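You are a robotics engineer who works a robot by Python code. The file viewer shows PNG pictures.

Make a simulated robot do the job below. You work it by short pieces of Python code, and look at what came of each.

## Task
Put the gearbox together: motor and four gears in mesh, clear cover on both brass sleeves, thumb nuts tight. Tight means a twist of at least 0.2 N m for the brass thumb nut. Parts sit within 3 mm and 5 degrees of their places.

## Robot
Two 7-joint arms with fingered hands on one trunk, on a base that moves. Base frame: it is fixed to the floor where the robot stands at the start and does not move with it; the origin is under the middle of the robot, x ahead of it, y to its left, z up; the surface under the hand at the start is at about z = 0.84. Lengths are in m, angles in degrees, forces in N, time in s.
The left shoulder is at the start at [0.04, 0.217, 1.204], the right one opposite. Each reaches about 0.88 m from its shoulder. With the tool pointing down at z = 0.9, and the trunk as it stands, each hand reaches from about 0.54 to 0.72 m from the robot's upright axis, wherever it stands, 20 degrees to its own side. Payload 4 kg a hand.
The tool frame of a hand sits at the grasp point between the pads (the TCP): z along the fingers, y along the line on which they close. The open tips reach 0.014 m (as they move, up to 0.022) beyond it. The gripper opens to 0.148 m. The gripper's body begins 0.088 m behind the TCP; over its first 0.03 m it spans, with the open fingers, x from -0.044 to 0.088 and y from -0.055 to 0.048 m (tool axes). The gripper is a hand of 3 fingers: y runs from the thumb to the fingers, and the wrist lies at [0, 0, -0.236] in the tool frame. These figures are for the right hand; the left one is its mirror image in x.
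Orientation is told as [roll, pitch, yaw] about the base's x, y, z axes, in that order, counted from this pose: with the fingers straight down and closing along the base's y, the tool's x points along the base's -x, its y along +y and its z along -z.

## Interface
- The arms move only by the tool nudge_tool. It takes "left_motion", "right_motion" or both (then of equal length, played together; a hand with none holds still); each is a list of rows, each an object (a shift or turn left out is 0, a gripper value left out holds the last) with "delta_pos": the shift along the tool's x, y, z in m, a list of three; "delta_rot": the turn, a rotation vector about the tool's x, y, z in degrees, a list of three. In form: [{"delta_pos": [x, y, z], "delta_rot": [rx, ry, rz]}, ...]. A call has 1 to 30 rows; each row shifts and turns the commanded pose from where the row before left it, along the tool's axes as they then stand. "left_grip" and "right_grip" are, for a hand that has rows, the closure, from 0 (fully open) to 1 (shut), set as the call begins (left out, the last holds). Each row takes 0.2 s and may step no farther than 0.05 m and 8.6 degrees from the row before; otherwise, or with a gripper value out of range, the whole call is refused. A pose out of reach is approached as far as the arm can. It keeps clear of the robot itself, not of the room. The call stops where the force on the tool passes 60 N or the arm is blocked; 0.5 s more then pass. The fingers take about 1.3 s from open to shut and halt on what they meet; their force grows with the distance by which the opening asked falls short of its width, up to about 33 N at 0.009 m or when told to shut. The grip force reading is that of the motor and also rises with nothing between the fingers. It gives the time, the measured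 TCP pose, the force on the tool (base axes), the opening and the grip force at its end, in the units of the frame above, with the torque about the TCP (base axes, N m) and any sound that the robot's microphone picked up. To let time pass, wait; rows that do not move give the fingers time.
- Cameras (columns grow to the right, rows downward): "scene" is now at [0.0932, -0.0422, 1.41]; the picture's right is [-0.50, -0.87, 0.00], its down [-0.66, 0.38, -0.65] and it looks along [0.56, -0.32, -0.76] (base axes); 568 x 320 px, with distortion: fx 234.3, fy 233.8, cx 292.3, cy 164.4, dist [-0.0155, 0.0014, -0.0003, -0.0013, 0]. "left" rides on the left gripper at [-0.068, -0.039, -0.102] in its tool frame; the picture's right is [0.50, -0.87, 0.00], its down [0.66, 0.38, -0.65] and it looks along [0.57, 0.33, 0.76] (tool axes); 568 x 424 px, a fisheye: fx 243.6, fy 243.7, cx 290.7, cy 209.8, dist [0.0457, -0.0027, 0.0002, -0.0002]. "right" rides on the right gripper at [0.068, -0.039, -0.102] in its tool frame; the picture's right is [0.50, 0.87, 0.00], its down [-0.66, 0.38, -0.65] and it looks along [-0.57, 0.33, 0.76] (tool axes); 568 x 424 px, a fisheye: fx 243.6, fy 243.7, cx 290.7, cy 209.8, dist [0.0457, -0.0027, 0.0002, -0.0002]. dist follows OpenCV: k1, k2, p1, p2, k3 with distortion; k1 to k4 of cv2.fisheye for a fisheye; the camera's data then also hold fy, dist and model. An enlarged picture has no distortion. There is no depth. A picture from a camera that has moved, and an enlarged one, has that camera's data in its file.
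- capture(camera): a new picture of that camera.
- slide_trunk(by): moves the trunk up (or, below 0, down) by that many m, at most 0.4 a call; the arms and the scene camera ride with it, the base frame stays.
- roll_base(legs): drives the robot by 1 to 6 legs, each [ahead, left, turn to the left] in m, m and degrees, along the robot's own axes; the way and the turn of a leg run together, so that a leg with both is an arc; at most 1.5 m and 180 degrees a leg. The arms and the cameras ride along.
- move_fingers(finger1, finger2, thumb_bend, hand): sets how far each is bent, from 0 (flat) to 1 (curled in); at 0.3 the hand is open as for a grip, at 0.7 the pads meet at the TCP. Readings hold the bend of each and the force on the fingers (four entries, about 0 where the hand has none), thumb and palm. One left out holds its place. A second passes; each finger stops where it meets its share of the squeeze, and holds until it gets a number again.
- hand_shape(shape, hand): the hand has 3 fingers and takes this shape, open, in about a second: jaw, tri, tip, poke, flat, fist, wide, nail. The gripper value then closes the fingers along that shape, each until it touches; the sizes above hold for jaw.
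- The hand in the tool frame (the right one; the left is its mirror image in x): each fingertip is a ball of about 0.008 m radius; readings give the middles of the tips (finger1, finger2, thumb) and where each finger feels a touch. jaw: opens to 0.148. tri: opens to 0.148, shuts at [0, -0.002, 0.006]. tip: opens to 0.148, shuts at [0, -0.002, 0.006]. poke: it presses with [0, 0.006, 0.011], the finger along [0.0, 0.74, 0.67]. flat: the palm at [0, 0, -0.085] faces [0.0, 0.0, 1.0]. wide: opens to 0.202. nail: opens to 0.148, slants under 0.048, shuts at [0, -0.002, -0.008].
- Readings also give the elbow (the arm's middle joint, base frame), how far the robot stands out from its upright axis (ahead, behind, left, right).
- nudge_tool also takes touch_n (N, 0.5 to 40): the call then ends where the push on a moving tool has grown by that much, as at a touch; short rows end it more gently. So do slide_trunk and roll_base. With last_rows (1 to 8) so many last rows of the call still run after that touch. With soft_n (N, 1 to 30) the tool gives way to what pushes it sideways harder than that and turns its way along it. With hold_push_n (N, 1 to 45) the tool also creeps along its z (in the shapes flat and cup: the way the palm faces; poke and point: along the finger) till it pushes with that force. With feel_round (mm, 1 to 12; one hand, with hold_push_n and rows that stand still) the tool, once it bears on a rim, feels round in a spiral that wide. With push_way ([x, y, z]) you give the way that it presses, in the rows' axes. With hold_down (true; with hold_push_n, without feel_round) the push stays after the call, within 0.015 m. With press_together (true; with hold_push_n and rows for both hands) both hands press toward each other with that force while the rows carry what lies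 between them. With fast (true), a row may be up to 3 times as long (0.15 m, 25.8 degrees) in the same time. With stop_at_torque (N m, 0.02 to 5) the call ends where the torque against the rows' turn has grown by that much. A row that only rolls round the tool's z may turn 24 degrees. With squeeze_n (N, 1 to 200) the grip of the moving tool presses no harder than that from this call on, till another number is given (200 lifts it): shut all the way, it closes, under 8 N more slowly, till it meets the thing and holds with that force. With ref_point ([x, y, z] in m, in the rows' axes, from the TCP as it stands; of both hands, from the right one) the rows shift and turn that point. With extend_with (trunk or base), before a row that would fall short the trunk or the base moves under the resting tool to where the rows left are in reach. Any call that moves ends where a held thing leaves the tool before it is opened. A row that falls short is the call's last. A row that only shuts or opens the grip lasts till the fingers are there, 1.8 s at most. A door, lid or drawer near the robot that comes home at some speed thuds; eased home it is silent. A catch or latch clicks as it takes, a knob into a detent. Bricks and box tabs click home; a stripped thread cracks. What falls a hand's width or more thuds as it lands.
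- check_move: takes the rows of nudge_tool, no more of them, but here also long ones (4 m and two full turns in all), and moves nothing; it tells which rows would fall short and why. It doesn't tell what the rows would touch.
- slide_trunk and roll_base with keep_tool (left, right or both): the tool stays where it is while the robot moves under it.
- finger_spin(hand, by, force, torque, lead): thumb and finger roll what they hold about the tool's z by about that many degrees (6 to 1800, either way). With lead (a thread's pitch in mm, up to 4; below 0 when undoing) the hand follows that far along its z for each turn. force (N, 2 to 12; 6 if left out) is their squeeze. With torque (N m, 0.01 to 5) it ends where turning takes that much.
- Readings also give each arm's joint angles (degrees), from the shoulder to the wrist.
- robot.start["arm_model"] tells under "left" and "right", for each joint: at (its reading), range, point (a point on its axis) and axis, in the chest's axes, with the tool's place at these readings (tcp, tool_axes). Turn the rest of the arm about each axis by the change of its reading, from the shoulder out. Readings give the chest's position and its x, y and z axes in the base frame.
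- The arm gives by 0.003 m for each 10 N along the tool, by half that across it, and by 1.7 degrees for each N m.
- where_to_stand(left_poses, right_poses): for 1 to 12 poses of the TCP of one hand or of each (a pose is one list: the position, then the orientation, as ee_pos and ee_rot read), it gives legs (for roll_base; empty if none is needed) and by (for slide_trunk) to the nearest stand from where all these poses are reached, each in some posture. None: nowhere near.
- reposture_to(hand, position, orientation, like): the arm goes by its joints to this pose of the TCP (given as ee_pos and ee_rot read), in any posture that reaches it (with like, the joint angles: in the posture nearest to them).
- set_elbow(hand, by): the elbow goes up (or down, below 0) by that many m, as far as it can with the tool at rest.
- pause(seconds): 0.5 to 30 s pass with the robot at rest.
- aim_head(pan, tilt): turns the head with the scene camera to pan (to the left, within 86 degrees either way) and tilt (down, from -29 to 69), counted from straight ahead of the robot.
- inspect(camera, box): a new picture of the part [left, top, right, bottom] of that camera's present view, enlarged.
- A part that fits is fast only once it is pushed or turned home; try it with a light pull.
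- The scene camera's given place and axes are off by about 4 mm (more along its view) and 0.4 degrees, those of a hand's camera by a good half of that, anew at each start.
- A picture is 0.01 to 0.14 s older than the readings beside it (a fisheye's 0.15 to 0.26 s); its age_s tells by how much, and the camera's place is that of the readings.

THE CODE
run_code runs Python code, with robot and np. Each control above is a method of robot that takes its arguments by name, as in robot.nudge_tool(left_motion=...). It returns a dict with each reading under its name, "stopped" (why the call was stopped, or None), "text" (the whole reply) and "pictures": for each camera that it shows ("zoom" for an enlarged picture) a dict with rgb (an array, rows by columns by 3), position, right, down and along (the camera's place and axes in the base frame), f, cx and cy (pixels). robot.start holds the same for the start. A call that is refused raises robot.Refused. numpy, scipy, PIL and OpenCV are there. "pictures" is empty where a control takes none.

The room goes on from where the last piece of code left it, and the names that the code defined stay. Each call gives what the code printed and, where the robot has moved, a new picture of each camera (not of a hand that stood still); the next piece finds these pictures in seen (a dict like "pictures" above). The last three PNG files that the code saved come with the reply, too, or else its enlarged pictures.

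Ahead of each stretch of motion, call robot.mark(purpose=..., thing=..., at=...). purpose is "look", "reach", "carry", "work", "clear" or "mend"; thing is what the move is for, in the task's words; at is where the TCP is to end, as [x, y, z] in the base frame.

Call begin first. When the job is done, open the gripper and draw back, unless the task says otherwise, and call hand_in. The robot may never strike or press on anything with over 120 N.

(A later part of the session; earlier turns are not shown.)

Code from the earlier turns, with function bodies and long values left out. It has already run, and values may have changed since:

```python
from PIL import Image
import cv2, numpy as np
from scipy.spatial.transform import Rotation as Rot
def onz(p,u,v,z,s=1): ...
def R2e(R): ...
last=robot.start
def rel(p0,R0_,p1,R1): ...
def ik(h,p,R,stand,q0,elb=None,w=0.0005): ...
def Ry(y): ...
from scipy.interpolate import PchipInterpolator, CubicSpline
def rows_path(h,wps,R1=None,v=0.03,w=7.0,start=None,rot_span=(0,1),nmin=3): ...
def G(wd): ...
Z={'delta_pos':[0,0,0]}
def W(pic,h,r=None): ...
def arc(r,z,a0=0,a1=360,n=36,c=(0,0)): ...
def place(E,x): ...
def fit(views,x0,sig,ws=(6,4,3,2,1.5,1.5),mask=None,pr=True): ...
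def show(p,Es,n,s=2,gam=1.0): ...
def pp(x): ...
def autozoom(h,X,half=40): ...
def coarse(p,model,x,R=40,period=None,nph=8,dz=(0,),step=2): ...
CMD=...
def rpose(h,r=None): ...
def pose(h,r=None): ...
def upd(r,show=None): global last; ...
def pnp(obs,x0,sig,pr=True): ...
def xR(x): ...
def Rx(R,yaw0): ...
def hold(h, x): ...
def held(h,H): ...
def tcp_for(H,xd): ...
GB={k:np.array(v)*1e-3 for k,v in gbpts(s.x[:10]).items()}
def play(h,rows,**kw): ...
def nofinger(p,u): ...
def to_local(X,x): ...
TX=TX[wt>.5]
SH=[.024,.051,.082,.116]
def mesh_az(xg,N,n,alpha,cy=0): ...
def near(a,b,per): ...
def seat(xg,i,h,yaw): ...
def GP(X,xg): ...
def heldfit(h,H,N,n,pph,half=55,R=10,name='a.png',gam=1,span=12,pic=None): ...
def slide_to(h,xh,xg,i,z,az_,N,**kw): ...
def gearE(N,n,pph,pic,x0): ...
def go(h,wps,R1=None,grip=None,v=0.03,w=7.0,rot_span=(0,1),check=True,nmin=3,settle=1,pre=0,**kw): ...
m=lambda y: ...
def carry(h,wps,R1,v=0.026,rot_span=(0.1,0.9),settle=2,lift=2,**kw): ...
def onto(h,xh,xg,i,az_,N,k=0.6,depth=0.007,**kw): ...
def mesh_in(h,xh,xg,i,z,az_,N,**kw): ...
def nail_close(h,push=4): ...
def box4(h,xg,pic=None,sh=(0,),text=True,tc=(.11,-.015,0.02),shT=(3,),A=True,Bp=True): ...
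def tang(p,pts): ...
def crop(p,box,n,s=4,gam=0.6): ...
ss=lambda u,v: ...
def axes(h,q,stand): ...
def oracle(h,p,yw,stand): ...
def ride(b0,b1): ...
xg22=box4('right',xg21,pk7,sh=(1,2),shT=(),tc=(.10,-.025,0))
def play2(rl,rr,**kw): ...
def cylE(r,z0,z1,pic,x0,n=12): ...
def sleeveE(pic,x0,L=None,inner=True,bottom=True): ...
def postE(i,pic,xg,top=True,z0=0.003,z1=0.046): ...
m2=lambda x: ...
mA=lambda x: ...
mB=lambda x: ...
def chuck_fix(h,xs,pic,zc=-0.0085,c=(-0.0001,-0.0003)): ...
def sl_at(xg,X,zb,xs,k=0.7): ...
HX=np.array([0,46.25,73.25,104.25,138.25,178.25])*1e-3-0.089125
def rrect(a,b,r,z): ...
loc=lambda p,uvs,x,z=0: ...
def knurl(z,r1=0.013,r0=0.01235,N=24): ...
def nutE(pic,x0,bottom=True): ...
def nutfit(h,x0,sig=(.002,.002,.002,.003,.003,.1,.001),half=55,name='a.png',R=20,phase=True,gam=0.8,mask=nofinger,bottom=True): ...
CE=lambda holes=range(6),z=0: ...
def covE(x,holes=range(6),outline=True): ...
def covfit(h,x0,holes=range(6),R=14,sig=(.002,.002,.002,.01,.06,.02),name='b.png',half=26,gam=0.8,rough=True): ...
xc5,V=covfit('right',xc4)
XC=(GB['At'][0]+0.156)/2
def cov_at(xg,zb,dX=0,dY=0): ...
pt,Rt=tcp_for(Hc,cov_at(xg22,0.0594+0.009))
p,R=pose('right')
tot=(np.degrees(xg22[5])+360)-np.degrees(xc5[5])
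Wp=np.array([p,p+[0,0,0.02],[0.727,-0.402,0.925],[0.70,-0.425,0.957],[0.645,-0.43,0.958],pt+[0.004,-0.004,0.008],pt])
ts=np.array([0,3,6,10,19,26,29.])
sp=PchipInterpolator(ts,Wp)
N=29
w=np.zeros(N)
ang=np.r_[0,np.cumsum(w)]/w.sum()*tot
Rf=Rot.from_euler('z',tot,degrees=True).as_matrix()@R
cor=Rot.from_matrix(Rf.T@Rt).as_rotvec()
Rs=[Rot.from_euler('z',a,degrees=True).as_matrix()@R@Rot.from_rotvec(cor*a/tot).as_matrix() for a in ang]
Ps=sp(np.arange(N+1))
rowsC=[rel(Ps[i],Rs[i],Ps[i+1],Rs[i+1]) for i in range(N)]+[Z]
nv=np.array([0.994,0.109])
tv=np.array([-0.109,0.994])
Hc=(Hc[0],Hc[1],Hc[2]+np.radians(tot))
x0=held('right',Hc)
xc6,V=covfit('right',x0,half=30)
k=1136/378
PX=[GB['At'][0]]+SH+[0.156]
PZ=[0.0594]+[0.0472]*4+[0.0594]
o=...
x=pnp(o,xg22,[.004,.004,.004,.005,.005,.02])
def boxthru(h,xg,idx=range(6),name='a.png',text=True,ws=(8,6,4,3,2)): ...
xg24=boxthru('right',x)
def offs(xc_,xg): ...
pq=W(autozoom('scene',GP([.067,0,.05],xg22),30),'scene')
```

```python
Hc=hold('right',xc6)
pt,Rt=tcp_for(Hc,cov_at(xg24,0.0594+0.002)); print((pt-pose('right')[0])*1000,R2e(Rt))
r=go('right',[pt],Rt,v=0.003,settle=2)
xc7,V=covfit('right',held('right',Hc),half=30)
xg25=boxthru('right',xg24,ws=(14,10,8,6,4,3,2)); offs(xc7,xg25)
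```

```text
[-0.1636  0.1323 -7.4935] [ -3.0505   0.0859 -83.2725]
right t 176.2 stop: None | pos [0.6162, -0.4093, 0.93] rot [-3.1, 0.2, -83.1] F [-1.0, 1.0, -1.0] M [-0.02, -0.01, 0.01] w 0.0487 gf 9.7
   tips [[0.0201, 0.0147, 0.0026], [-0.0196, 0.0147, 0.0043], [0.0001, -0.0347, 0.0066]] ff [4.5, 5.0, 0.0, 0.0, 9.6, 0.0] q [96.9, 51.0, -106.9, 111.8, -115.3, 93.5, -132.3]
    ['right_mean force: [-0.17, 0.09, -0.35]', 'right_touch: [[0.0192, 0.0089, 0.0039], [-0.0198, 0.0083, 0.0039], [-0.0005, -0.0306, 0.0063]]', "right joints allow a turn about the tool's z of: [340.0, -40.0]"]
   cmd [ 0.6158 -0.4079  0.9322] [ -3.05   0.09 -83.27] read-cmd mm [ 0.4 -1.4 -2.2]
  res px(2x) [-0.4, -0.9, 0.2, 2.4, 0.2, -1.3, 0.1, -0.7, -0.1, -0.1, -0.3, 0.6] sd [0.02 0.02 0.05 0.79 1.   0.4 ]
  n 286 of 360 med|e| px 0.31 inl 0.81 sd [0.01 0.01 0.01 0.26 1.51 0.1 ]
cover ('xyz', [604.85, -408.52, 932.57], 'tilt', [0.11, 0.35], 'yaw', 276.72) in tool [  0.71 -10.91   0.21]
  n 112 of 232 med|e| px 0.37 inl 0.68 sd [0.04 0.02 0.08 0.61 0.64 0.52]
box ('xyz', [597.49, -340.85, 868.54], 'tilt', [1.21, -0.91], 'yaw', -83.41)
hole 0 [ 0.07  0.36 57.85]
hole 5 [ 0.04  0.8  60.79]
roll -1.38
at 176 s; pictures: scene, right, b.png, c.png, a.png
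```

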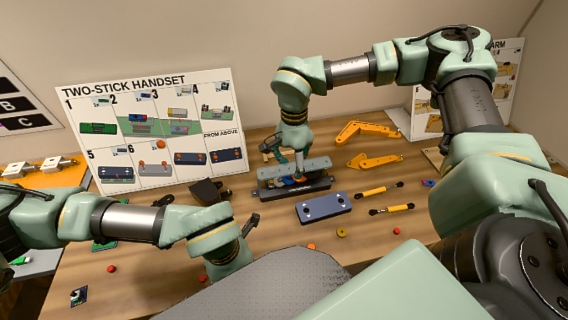

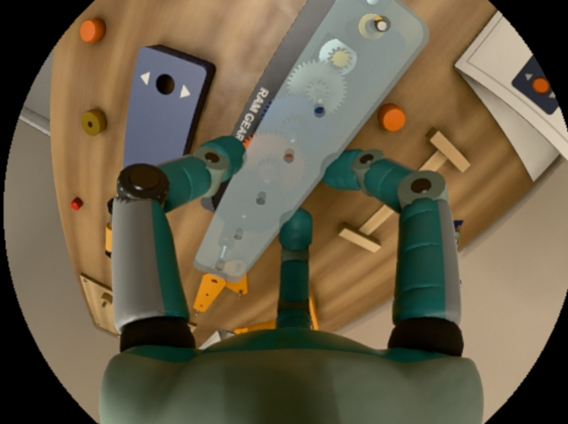

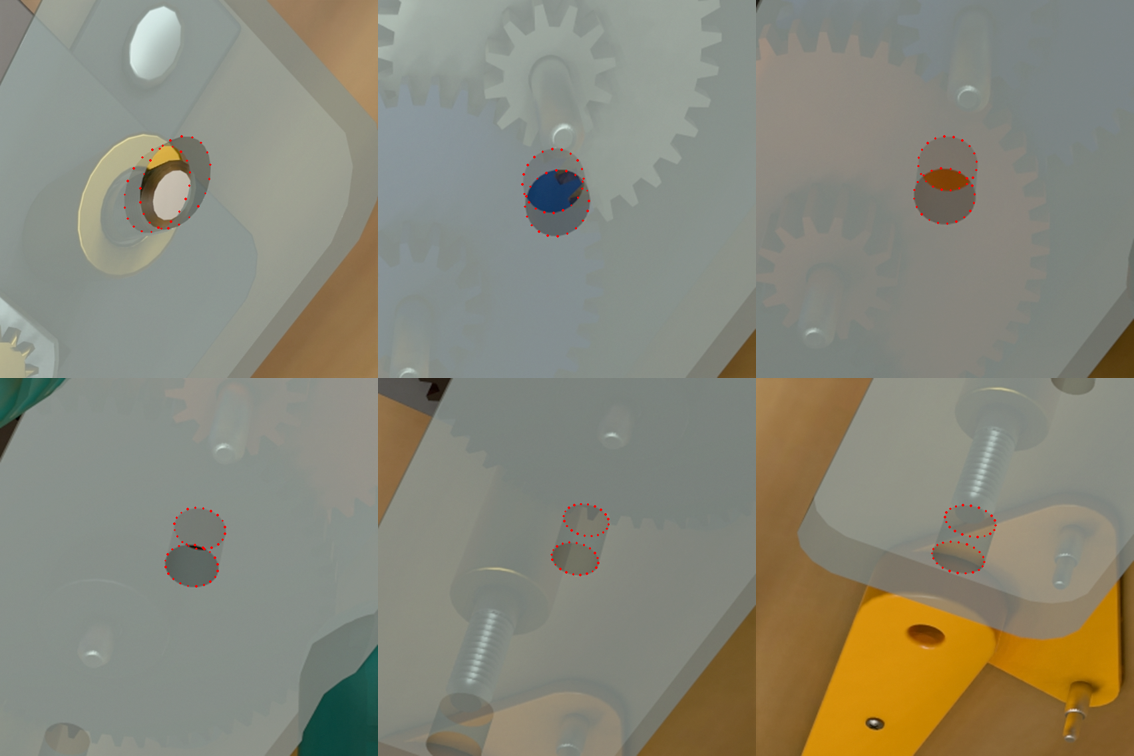

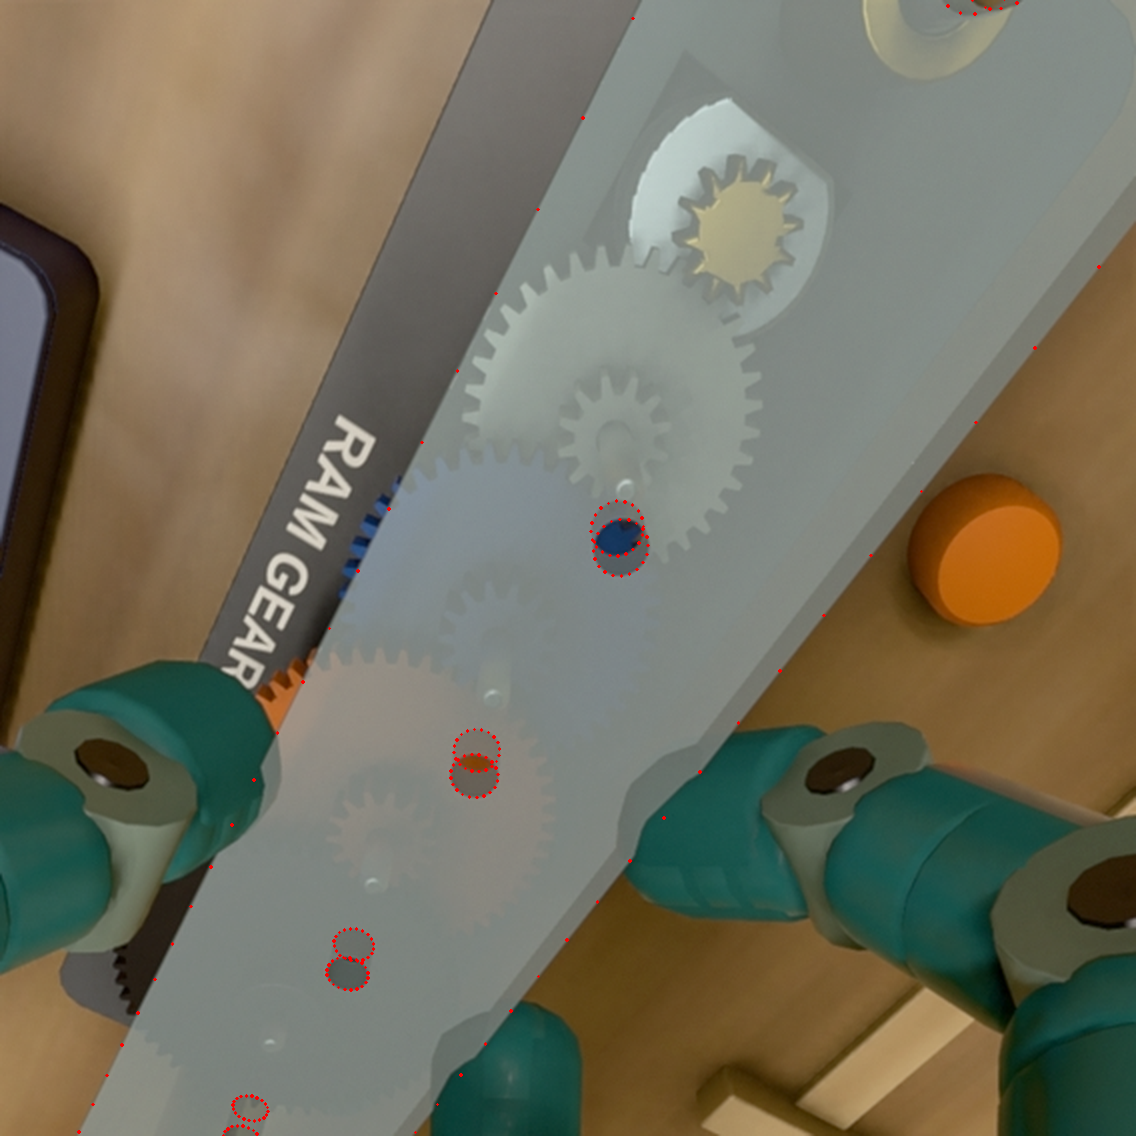

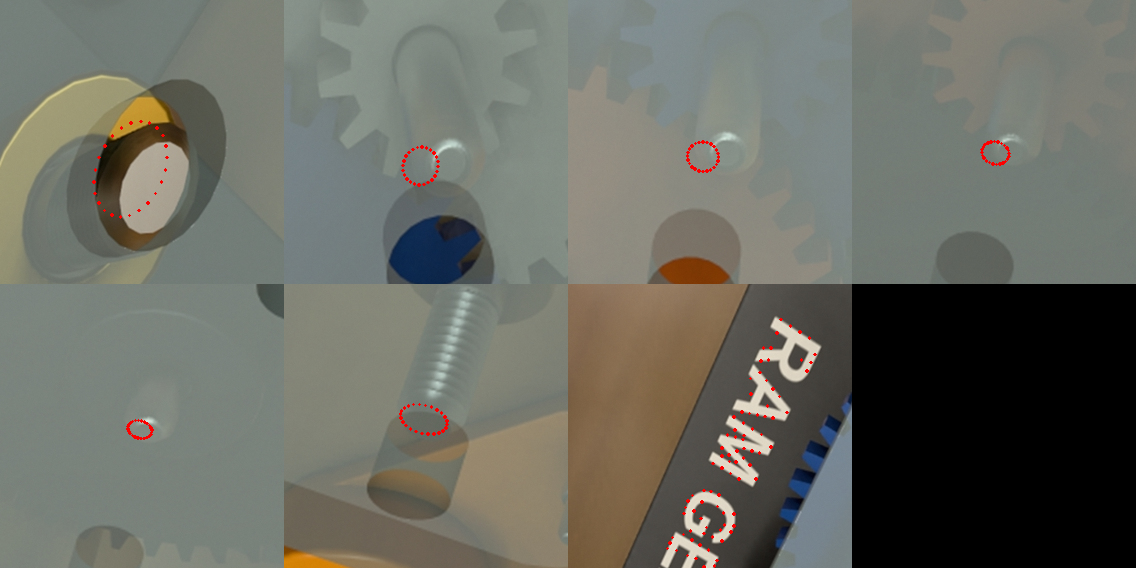

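```python
o=[(V[j][0],(u*k,v*k),[PX[i],0,PZ[i]]) for j,i,(u,v) in [(0,0,(171.5,194.5)),(1,1,(184,137)),(2,2,(212,98)),(2,3,(58,338)),(3,3,(225,76)),(3,4,(92,280)),(4,4,(233,61))]]
x=pnp(o,xg24,[.004,.004,.002,.002,.003,.02]); print(pp(x)); offs(xc7,x)
xg25=boxthru('right',x,ws=(4,3,2,1.5)); offs(xc7,xg25)
```

```text
res px(2x) [1.5, -0.9, 0.7, 3.7, -2.5, -0.1, -0.2, -2.3, -2.7, -3.7, 1.7, 0.3, 2.3, 2.7] sd [0.15 0.06 0.12 1.2  2.73 0.52]
('xyz', [598.2, -341.16, 866.28], 'tilt', [-0.09, 0.25], 'yaw', -84.05, 'rest', [])
hole 0 [ 0.87 -1.88 60.54]
hole 5 [ 0.85  0.52 59.9 ]
roll -0.07
  n 152 of 232 med|e| px 0.31 inl 0.82 sd [0.02 0.02 0.05 0.43 0.39 0.24]
box ('xyz', [598.1, -341.11, 866.58], 'tilt', [0.11, 0.44], 'yaw', -83.9)
hole 0 [ 0.7  -1.91 60.15]
hole 5 [ 0.68  0.04 60.19]
roll 0.09
at 176 s; pictures: a.png
```

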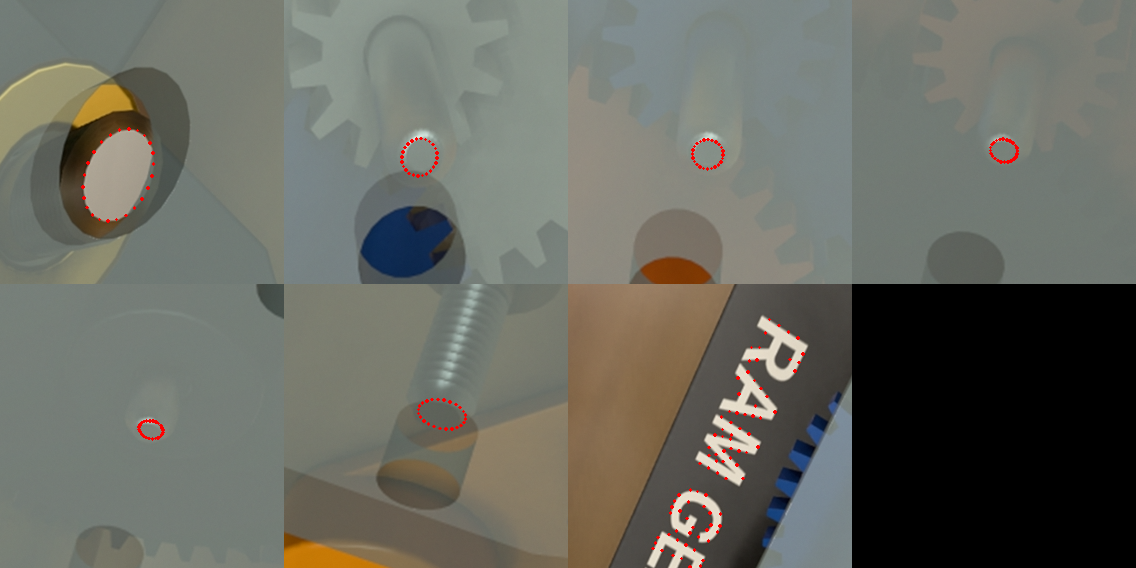

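```python
Hc=hold('right',xc7)
p1,Rt=tcp_for(Hc,cov_at(xg25,0.0603)); p2,_=tcp_for(Hc,cov_at(xg25,0.0515)); p,R=pose('right')
print((p1-p)*1000,(p2-p)*1000,R2e(Rt))
rows=[rel(p,R,p1,Rt),Z]+rows_path('right',[p2],Rt,0.0018,start=(p1,Rt))+[Z]
r=play('right',rows,touch_n=2)
xc8,V=covfit('right',held('right',Hc),half=30)
xg26=boxthru('right',xg25,ws=(6,4,3,2)); offs(xc8,xg26)
```

```text
[0.8705 0.666  0.1088] [ 0.803   0.6825 -8.6909] [ -3.1431   0.0936 -83.8994]
right t 178.4 stop: None | pos [0.618, -0.4095, 0.9213] rot [-3.3, 0.3, -83.6] F [0.7, 0.5, 0.6] M [0.01, 0.02, -0.02] w 0.0487 gf 10.0
   tips [[0.0201, 0.0147, 0.0026], [-0.0196, 0.0147, 0.0043], [0.0001, -0.0347, 0.0066]] ff [4.5, 4.9, 0.1, 0.0, 9.7, 0.0] q [95.8, 50.8, -107.0, 111.2, -115.7, 92.6, -131.8]
    ['right_touch: [[0.0198, 0.0092, 0.0043], [-0.0204, 0.0081, 0.0041], [0.0002, -0.0303, 0.0062]]', "right joints allow a turn about the tool's z of: [340.0, -40.0]"]
   cmd [ 0.6166 -0.4073  0.9235] [ -3.14   0.09 -83.9 ] read-cmd mm [ 1.4 -2.2 -2.2]
  res px(2x) [-0.2, -0.5, -0.7, 0.8, 1.4, -0.1, -0.9, -0.4, 1.0, -0.2, -0.8, 0.2] sd [0.02 0.02 0.05 0.78 1.   0.4 ]
  n 278 of 360 med|e| px 0.28 inl 0.81 sd [0.01 0.01 0.01 0.27 1.41 0.1 ]
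cover ('xyz', [605.64, -407.71, 923.93], 'tilt', [0.05, 0.38], 'yaw', 275.96) in tool [  0.71 -10.92   0.18]
  n 164 of 232 med|e| px 0.39 inl 0.77 sd [0.02 0.01 0.04 0.41 0.37 0.23]
box ('xyz', [598.3, -341.31, 866.02], 'tilt', [-0.01, 0.19], 'yaw', -83.99)
hole 0 [-0.08  0.22 52.04]
hole 5 [-0.08  0.07 51.8 ]
roll -0.18
at 178 s; pictures: scene, right, b.png, c.png, a.png
```

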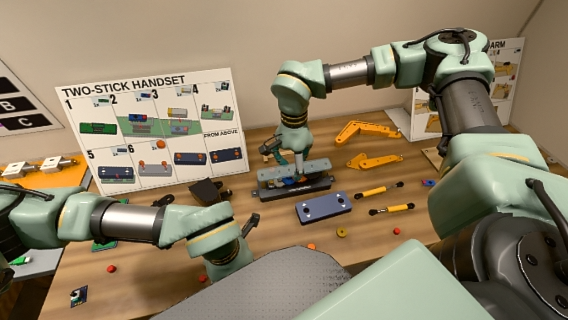

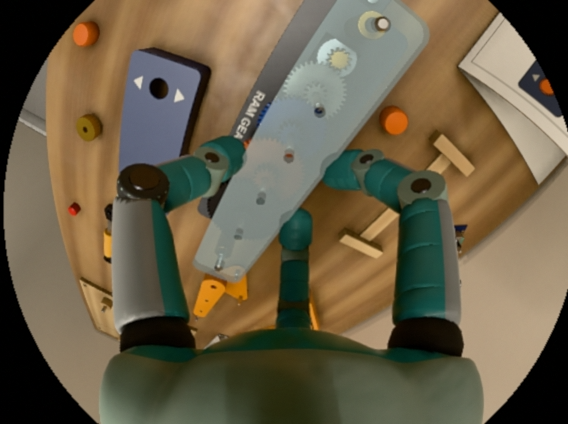

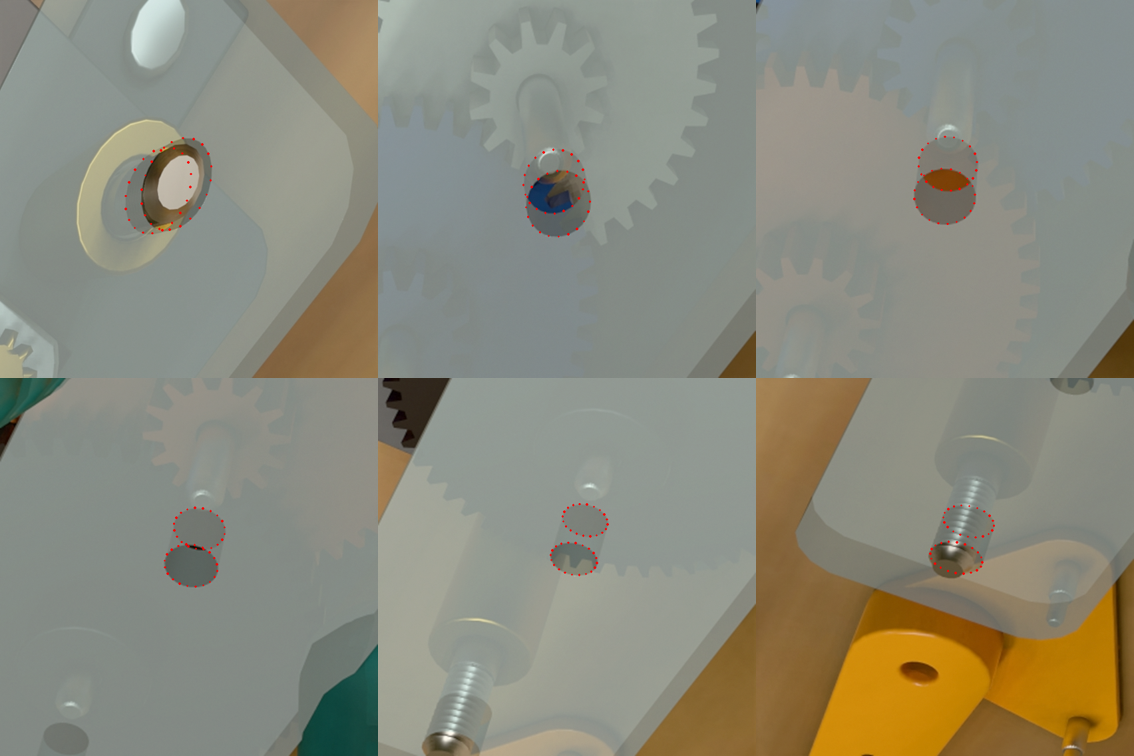

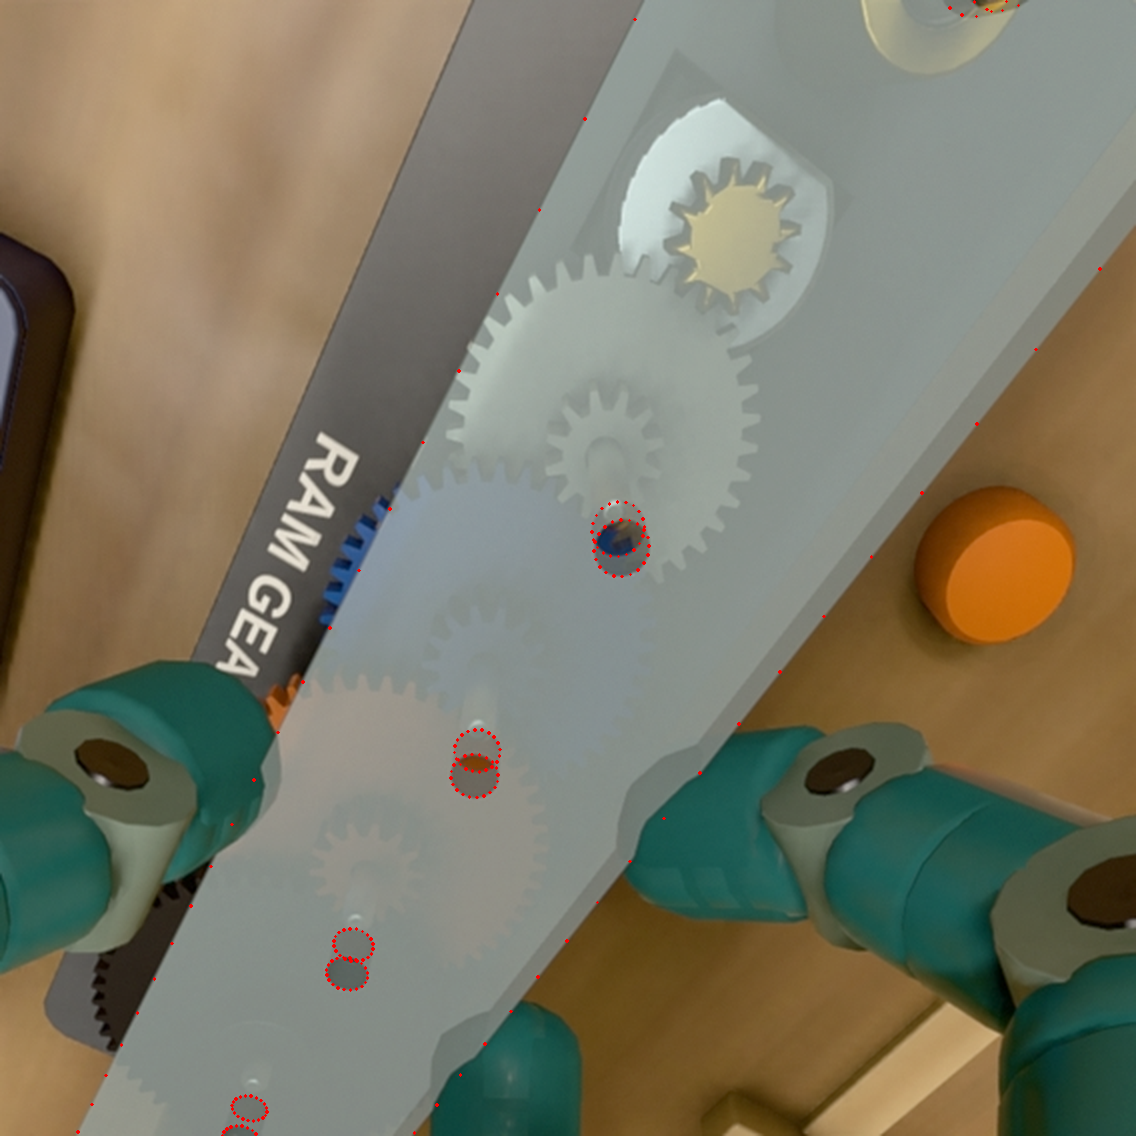

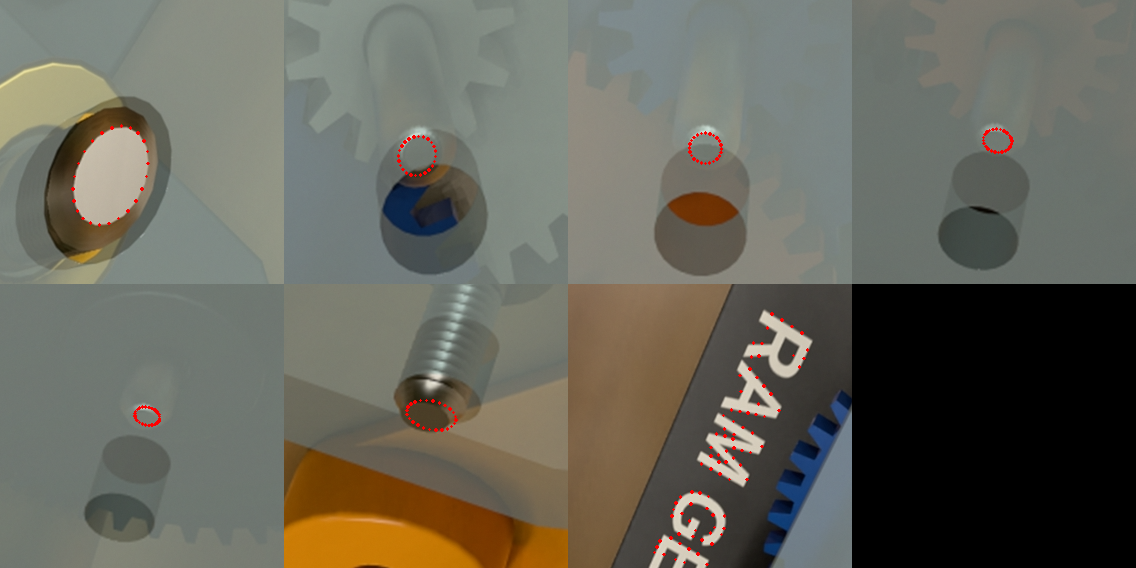

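```python
Hc=hold('right',xc8); p,R=pose('right')
r=go('right',[p-[0,0,0.0519-0.0422]],v=0.0018,touch_n=2.5,settle=0)
xc9,V=covfit('right',held('right',Hc),half=30,holes=(1,2,3,4),rough=False)
xg27=boxthru('right',xg26,idx=(0,5),ws=(8,6,4,3,2)); offs(xc9,xg27)
pq=W(autozoom('scene',GP([.067,0,.04],xg22),30),'scene'); show(pq,[],'c.png',gam=0.8)
```

```text
right t 180.2 stop: None | pos [0.6163, -0.4094, 0.9117] rot [-3.3, 0.3, -83.6] F [-0.8, -0.8, -0.2] M [0.02, -0.01, -0.02] w 0.0487 gf 10.0
   tips [[0.0201, 0.0147, 0.0026], [-0.0196, 0.0147, 0.0043], [0.0001, -0.0347, 0.0066]] ff [4.4, 4.9, 0.0, 0.0, 10.0, 0.1] q [94.6, 50.6, -107.2, 110.9, -116.3, 91.6, -131.2]
    ['right_touch: [[0.0207, 0.0094, 0.0044], [-0.02, 0.0087, 0.0039], [0.0006, -0.0311, 0.0057]]', "right joints allow a turn about the tool's z of: [330.0, -40.0]"]
   cmd [ 0.6166 -0.4073  0.9138] [ -3.14   0.09 -83.9 ] read-cmd mm [-0.3 -2.1 -2.1]
  n 200 of 280 med|e| px 0.24 inl 0.86 sd [0.01 0.01 0.03 0.51 1.6  0.16]
cover ('xyz', [605.59, -407.64, 914.47], 'tilt', [0.16, 0.37], 'yaw', 275.91) in tool [  0.79 -10.98  -0.05]
  n 121 of 136 med|e| px 0.35 inl 0.8 sd [0.03 0.04 0.22 1.69 0.55 0.4 ]
box ('xyz', [598.44, -341.13, 867.21], 'tilt', [0.75, -0.26], 'yaw', -83.99)
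hole 0 [-0.51  0.51 41.28]
hole 5 [-0.52  0.18 42.89]
roll -0.69
at 180 s; pictures: scene, right, b.png, a.png, c.png
```

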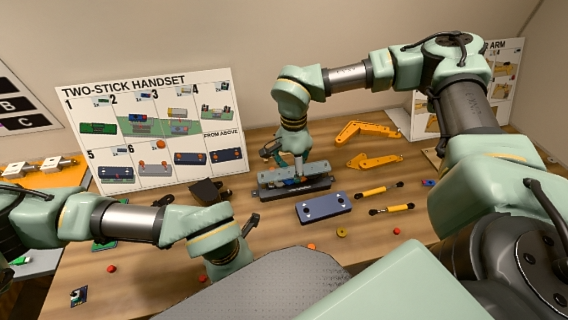

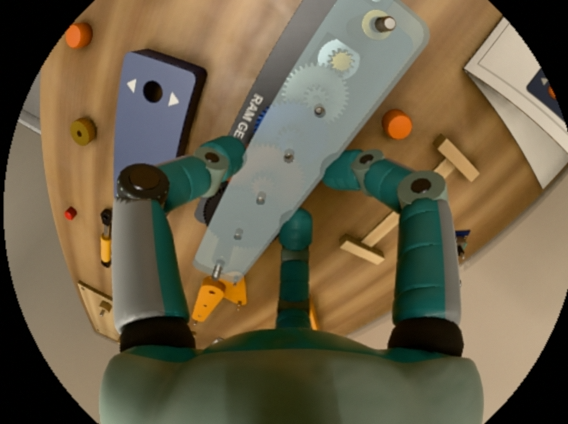

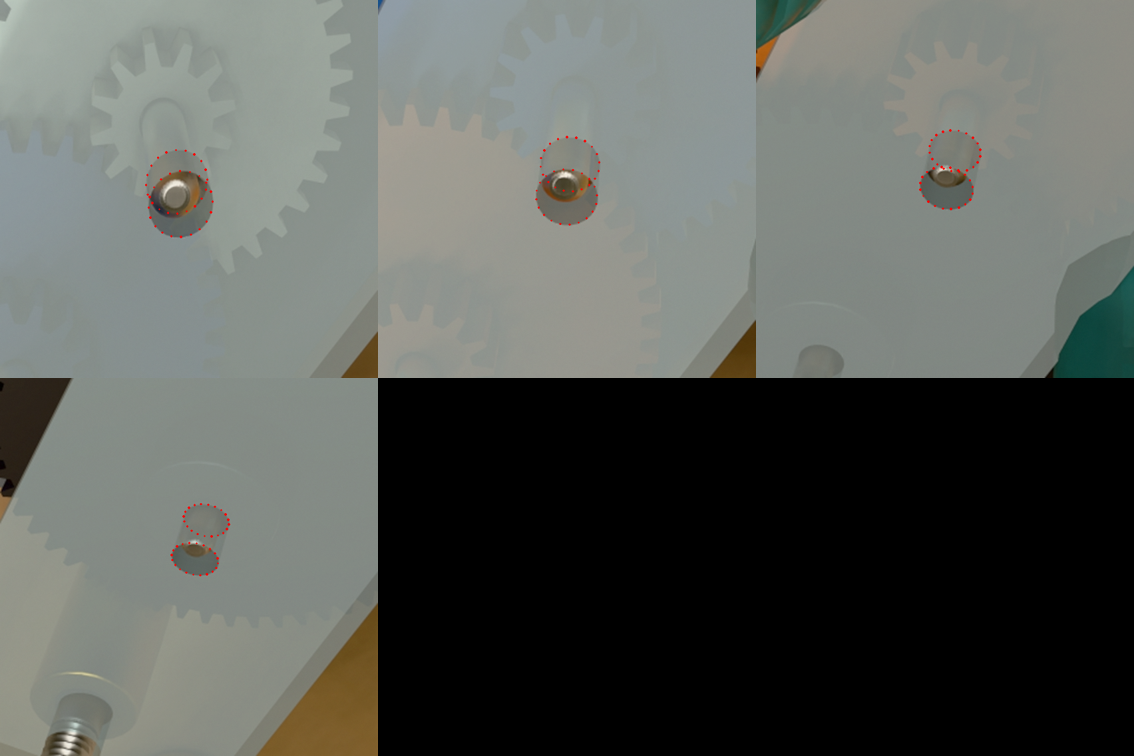

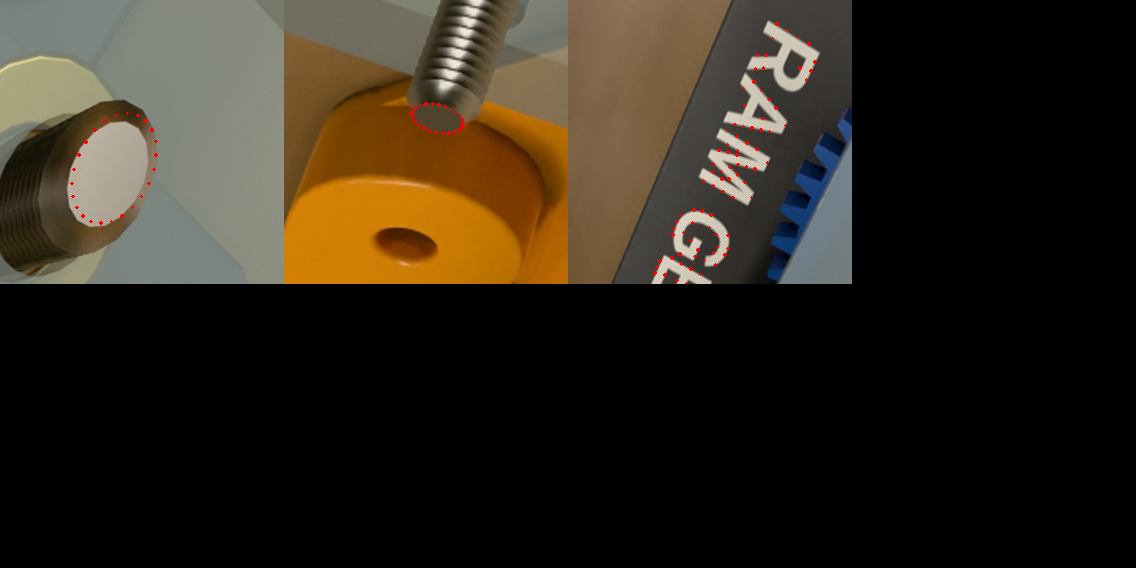

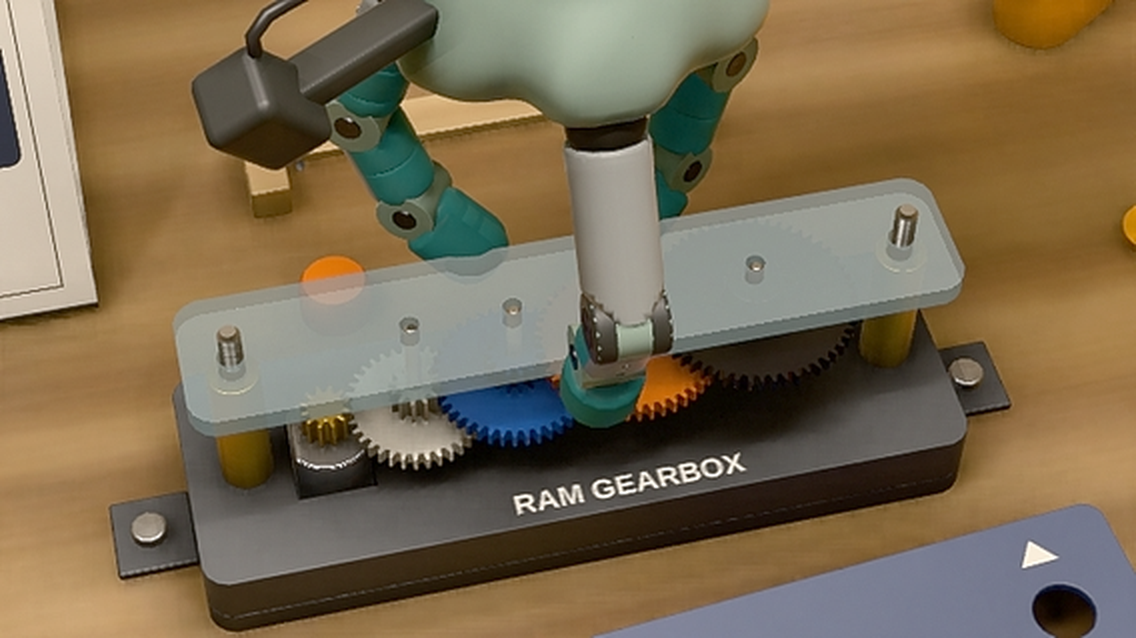

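```python
pz=W(autozoom('right',[0.4427,-0.5102,0.8528],30),'right'); show(pz,[place(arc(0.013,0),np.r_[0.4427,-0.5102,0.8528,0,0,0])],'a.png',1)
p,R=pose('right')
for yw in (276,200,156,100):
    rows=rows_path('right',[p+[0,0,0.05],[0.52,-0.49,0.93],[0.4427,-0.5102,0.87],[0.4427,-0.5102,0.841]],float(yw-276),0.05,w=8.5)
    print(yw,len(rows),robot.check_move(right_motion=rows)['text'][:700])
qr=np.array(last['right_joint angles'])
for dz in (0.06,0.085,0.105,0.125):
    st=(0.1076-0.009,-0.346+0.001,23.0,dz)
    for z in (0.841,0.87):
        q,e,el=ik('right',(0.4427,-0.5102,z),Ry(156),st,[50,62,-85,135,-150,95,0]); print(dz,z,np.round(q),round(e*1000,1),np.round(el,2))
```

```text
276 11 right hand would fall short: row 8, 9 (row 8: joint 4 at its end (1 is at the shoulder); short by 0.015 m and 0.0 degrees; the last pose is in reach with the trunk moved by 0.05 m; with extend_with the robot looks for a place from which the rows are in reach)
right fingertips at the last pose, as now bent (base frame): [[0.456, -0.492, 0.835], [0.46, -0.531, 0.834], [0.408, -0.517, 0.834]]
200 12 right hand would fall short: row 9, 10 (row 9: joint 4 at its end (1 is at the shoulder); short by 0.023 m and 5.0 degrees; the last pose is in reach with the trunk moved by 0.05 m; with extend_with the robot looks for a place from which the rows are in reach)
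right fingertips at the last pose, as now bent (base frame): [[0.467, -0.52, 0.834], [0.43, -0.534, 0.835], [0.431, -0.48, 0.833]]
156 19 right hand would fall short: row 14, 15 (row 14: joint 4 at its end (1 is at the shoulder); short by 0.019 m and 6.0 degrees; the last pose is in reach with the trunk moved by 0.05 m; with extend_with the robot looks for a place from which the rows are in reach)
right fingertips at the last pose, as now bent (base frame): [[0.456, -0.535, 0.835], [0.419, -0.519, 0.836], [0.457, -0.481, 0.832]]
100 28 right hand would fall short: row 20, 21, 22 (row 20: joint 4 at its end (1 is at the shoulder); short by 0.009 m and 4.0 degrees; the last pose is in reach with the trunk moved by 0.05 m; with extend_with the robot looks for a place from which the rows are in reach)
right fingertips at the last pose, as now bent (base frame): [[0.432, -0.535, 0.836], [0.425, -0.496, 0.835], [0.478, -0.507, 0.831]]
0.06 0.841 [  46.   68.  -87.  140. -159.   95.    5.] 0.0 [ 0.46 -0.78  1.15]
0.06 0.87 [  51.   69.  -88.  144. -156.   98.    4.] 0.3 [ 0.47 -0.78  1.16]
0.085 0.841 [  43.   66.  -88.  137. -161.   91.    5.] 0.0 [ 0.46 -0.78  1.16]
0.085 0.87 [  46.   68.  -87.  141. -158.   95.    5.] 0.0 [ 0.46 -0.78  1.18]
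0.105 0.841 [  41.   65.  -89.  134. -162.   89.    6.] 0.0 [ 0.46 -0.77  1.17]
0.105 0.87 [  44.   67.  -88.  138. -160.   93.    5.] 0.0 [ 0.46 -0.78  1.19]
0.125 0.841 [  39.   64.  -89.  131. -163.   86.    6.] 0.0 [ 0.46 -0.77  1.18]
0.125 0.87 [  42.   66.  -89.  135. -161.   90.    6.] 0.0 [ 0.46 -0.77  1.2 ]
at 180 s; pictures: scene, a.png
```

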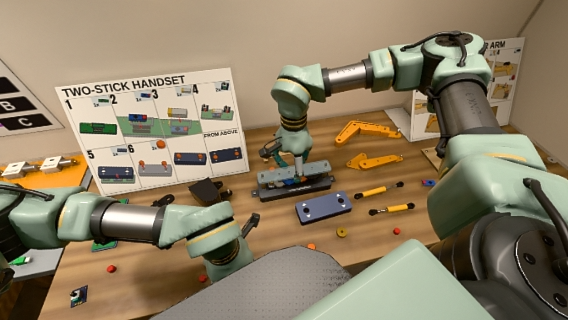

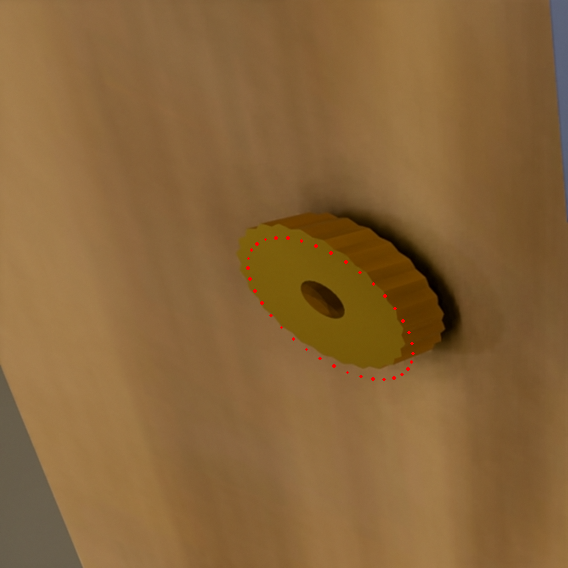

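```python
n2t=onz(pz,323,299,0.8535); print(n2t)
p,R=pose('right')
robot.mark(purpose='clear',thing='clear cover',at=(p+[0,0,0.09]).tolist())
r=play('right',[Z],right_grip=G(0.074))
z0=last['chest position'][2]
r=upd(robot.slide_trunk(by=0.09),'right'); upd(r,'left'); print(last['chest position'],z0)
for h in CMD: CMD[h]=(CMD[h][0]+[0,0,0.09],CMD[h][1]); print(h,CMD[h][0],rpose(h)[0])
pq=W(autozoom('scene',GP([.067,0,.04],xg22),30),'scene'); show(pq,[],'c.png',gam=0.8)
```

```text
[ 0.4418 -0.5077  0.8535]
right t 181.7 stop: None | pos [0.6158, -0.409, 0.9114] rot [-3.3, 0.3, -83.6] F [0.1, 0.4, 0.2] M [0.02, 0.01, 0.01] w 0.0732 gf 0.1
   tips [[0.0382, 0.022, 0.0064], [-0.0382, 0.0224, 0.0047], [0.0003, -0.0461, 0.0059]] ff [0.0, 0.0, 0.0, 0.0, 0.0, 0.0] q [94.6, 50.6, -107.1, 111.0, -116.4, 91.5, -131.1]
    ['right_mean force: [0.26, -0.41, -0.01]', "right joints allow a turn about the tool's z of: [330.0, -40.0]"]
   cmd [ 0.6166 -0.4073  0.9138] [ -3.14   0.09 -83.9 ] read-cmd mm [-0.8 -1.7 -2.4]
right t 183.5 stop: None | pos [0.6168, -0.4094, 1.0019] rot [-3.3, 0.3, -83.6] F [0.5, 0.3, -0.2] M [0.03, 0.03, 0.01] w 0.0735 gf 0.1
   tips [[0.0375, 0.023, 0.0055], [-0.0389, 0.0217, 0.0055], [0.0003, -0.0461, 0.0059]] ff [0.1, 0.0, 0.0, 0.0, 0.0, 0.1] q [94.7, 50.6, -107.5, 111.0, -116.2, 91.2, -131.0]
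left t 183.5 stop: None | pos [0.3779, -0.2502, 0.9313] rot [-0.1, 0.1, -7.2] F [0.3, 0.8, 0.0] M [-0.03, -0.03, 0.0] w 0.0221 gf 6.9
   tips [[-0.0151, 0.0084, -0.0093], [0.0154, 0.0082, -0.0086], [0.0, -0.0199, -0.0092]] ff [4.4, 5.9, 0.1, 0.0, 5.9, 0.1] q [80.3, 6.7, -107.7, 124.4, -138.3, 96.4, -28.6]
    ['left_touch: [[-0.0102, 0.0048, -0.0088], [0.012, 0.0052, -0.0088], [0.001, -0.0151, -0.0092]]']
[0.1109, -0.3451, 1.2959] 1.2046
right [ 0.6166 -0.4073  1.0038] [ 0.6168 -0.4094  1.0019]
left [ 0.3771 -0.2466  0.9311] [ 0.3779 -0.2502  0.9313]
at 184 s; pictures: scene, right, left, c.png
```

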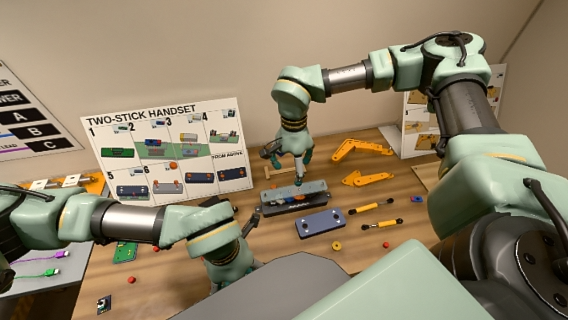

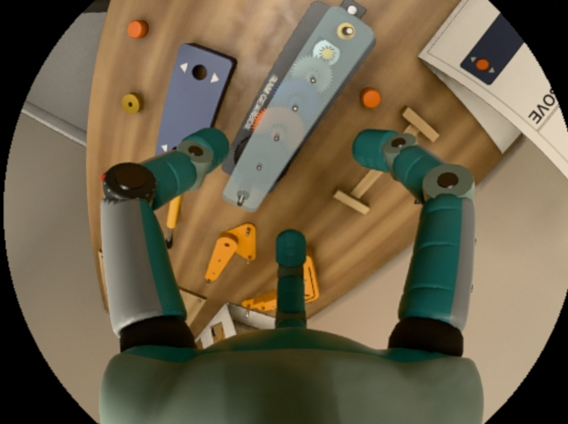

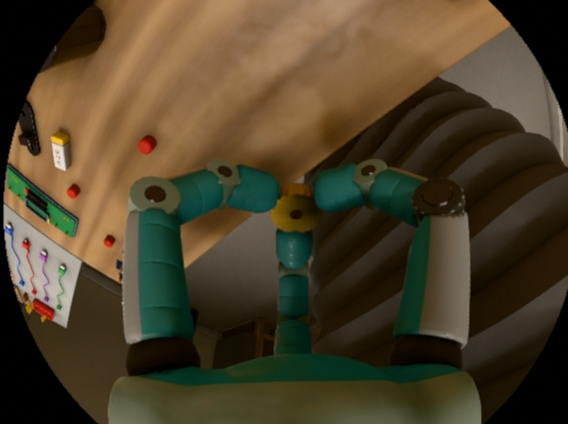

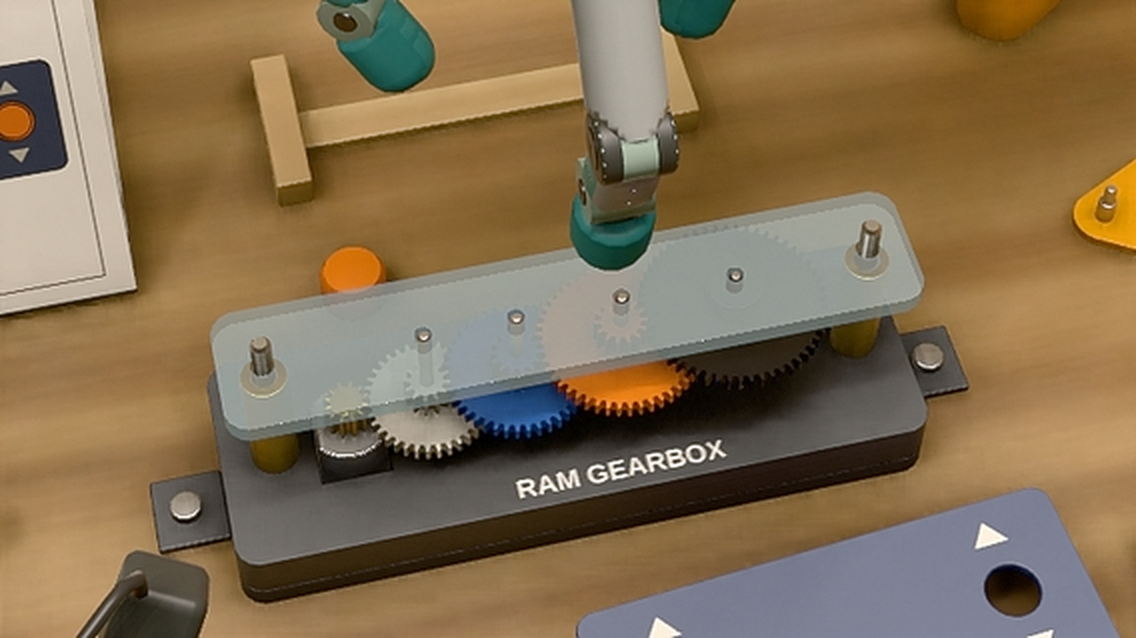

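```python
pw=W(autozoom('right',GP([.045,0,.045],xg22),75),'right')
x0=xg26.copy(); mT2=lambda x: place(TX[TX[:,0]<0.075],x)
pT=W(autozoom('right',GP([0.06,-0.028,0],xg26),30),'right'); x0=coarse(pT,mT2,x0,40)
xg28=boxthru('right',x0,ws=(8,6,4,3,2))
xc10,V=covfit('right',cov_at(xg28,0.042),half=24,holes=(0,1,2,3,4,5),rough=False); offs(xc10,xg28)
ph=W(autozoom('right',[0.47,-0.50,0.85],70),'right'); show(ph,[],'c.png',2)
```

```text
n 218 of 232 med|e| px 0.32 inl 0.74 sd [0.02 0.02 0.07 0.46 0.39 0.24]
box ('xyz', [599.59, -341.81, 865.97], 'tilt', [-0.3, -0.17], 'yaw', -84.26)
  n 317 of 360 med|e| px 0.27 inl 0.84 sd [0.01 0.01 0.04 0.56 2.21 0.13]
cover ('xyz', [605.95, -407.73, 914.67], 'tilt', [-0.38, -0.31], 'yaw', 275.84) in tool [ 0.51 -5.71 89.59]
hole 0 [-0.37 -0.3  42.2 ]
hole 5 [-0.37  0.02 42.47]
roll 0.13
at 184 s; pictures: a.png, b.png, c.png
```

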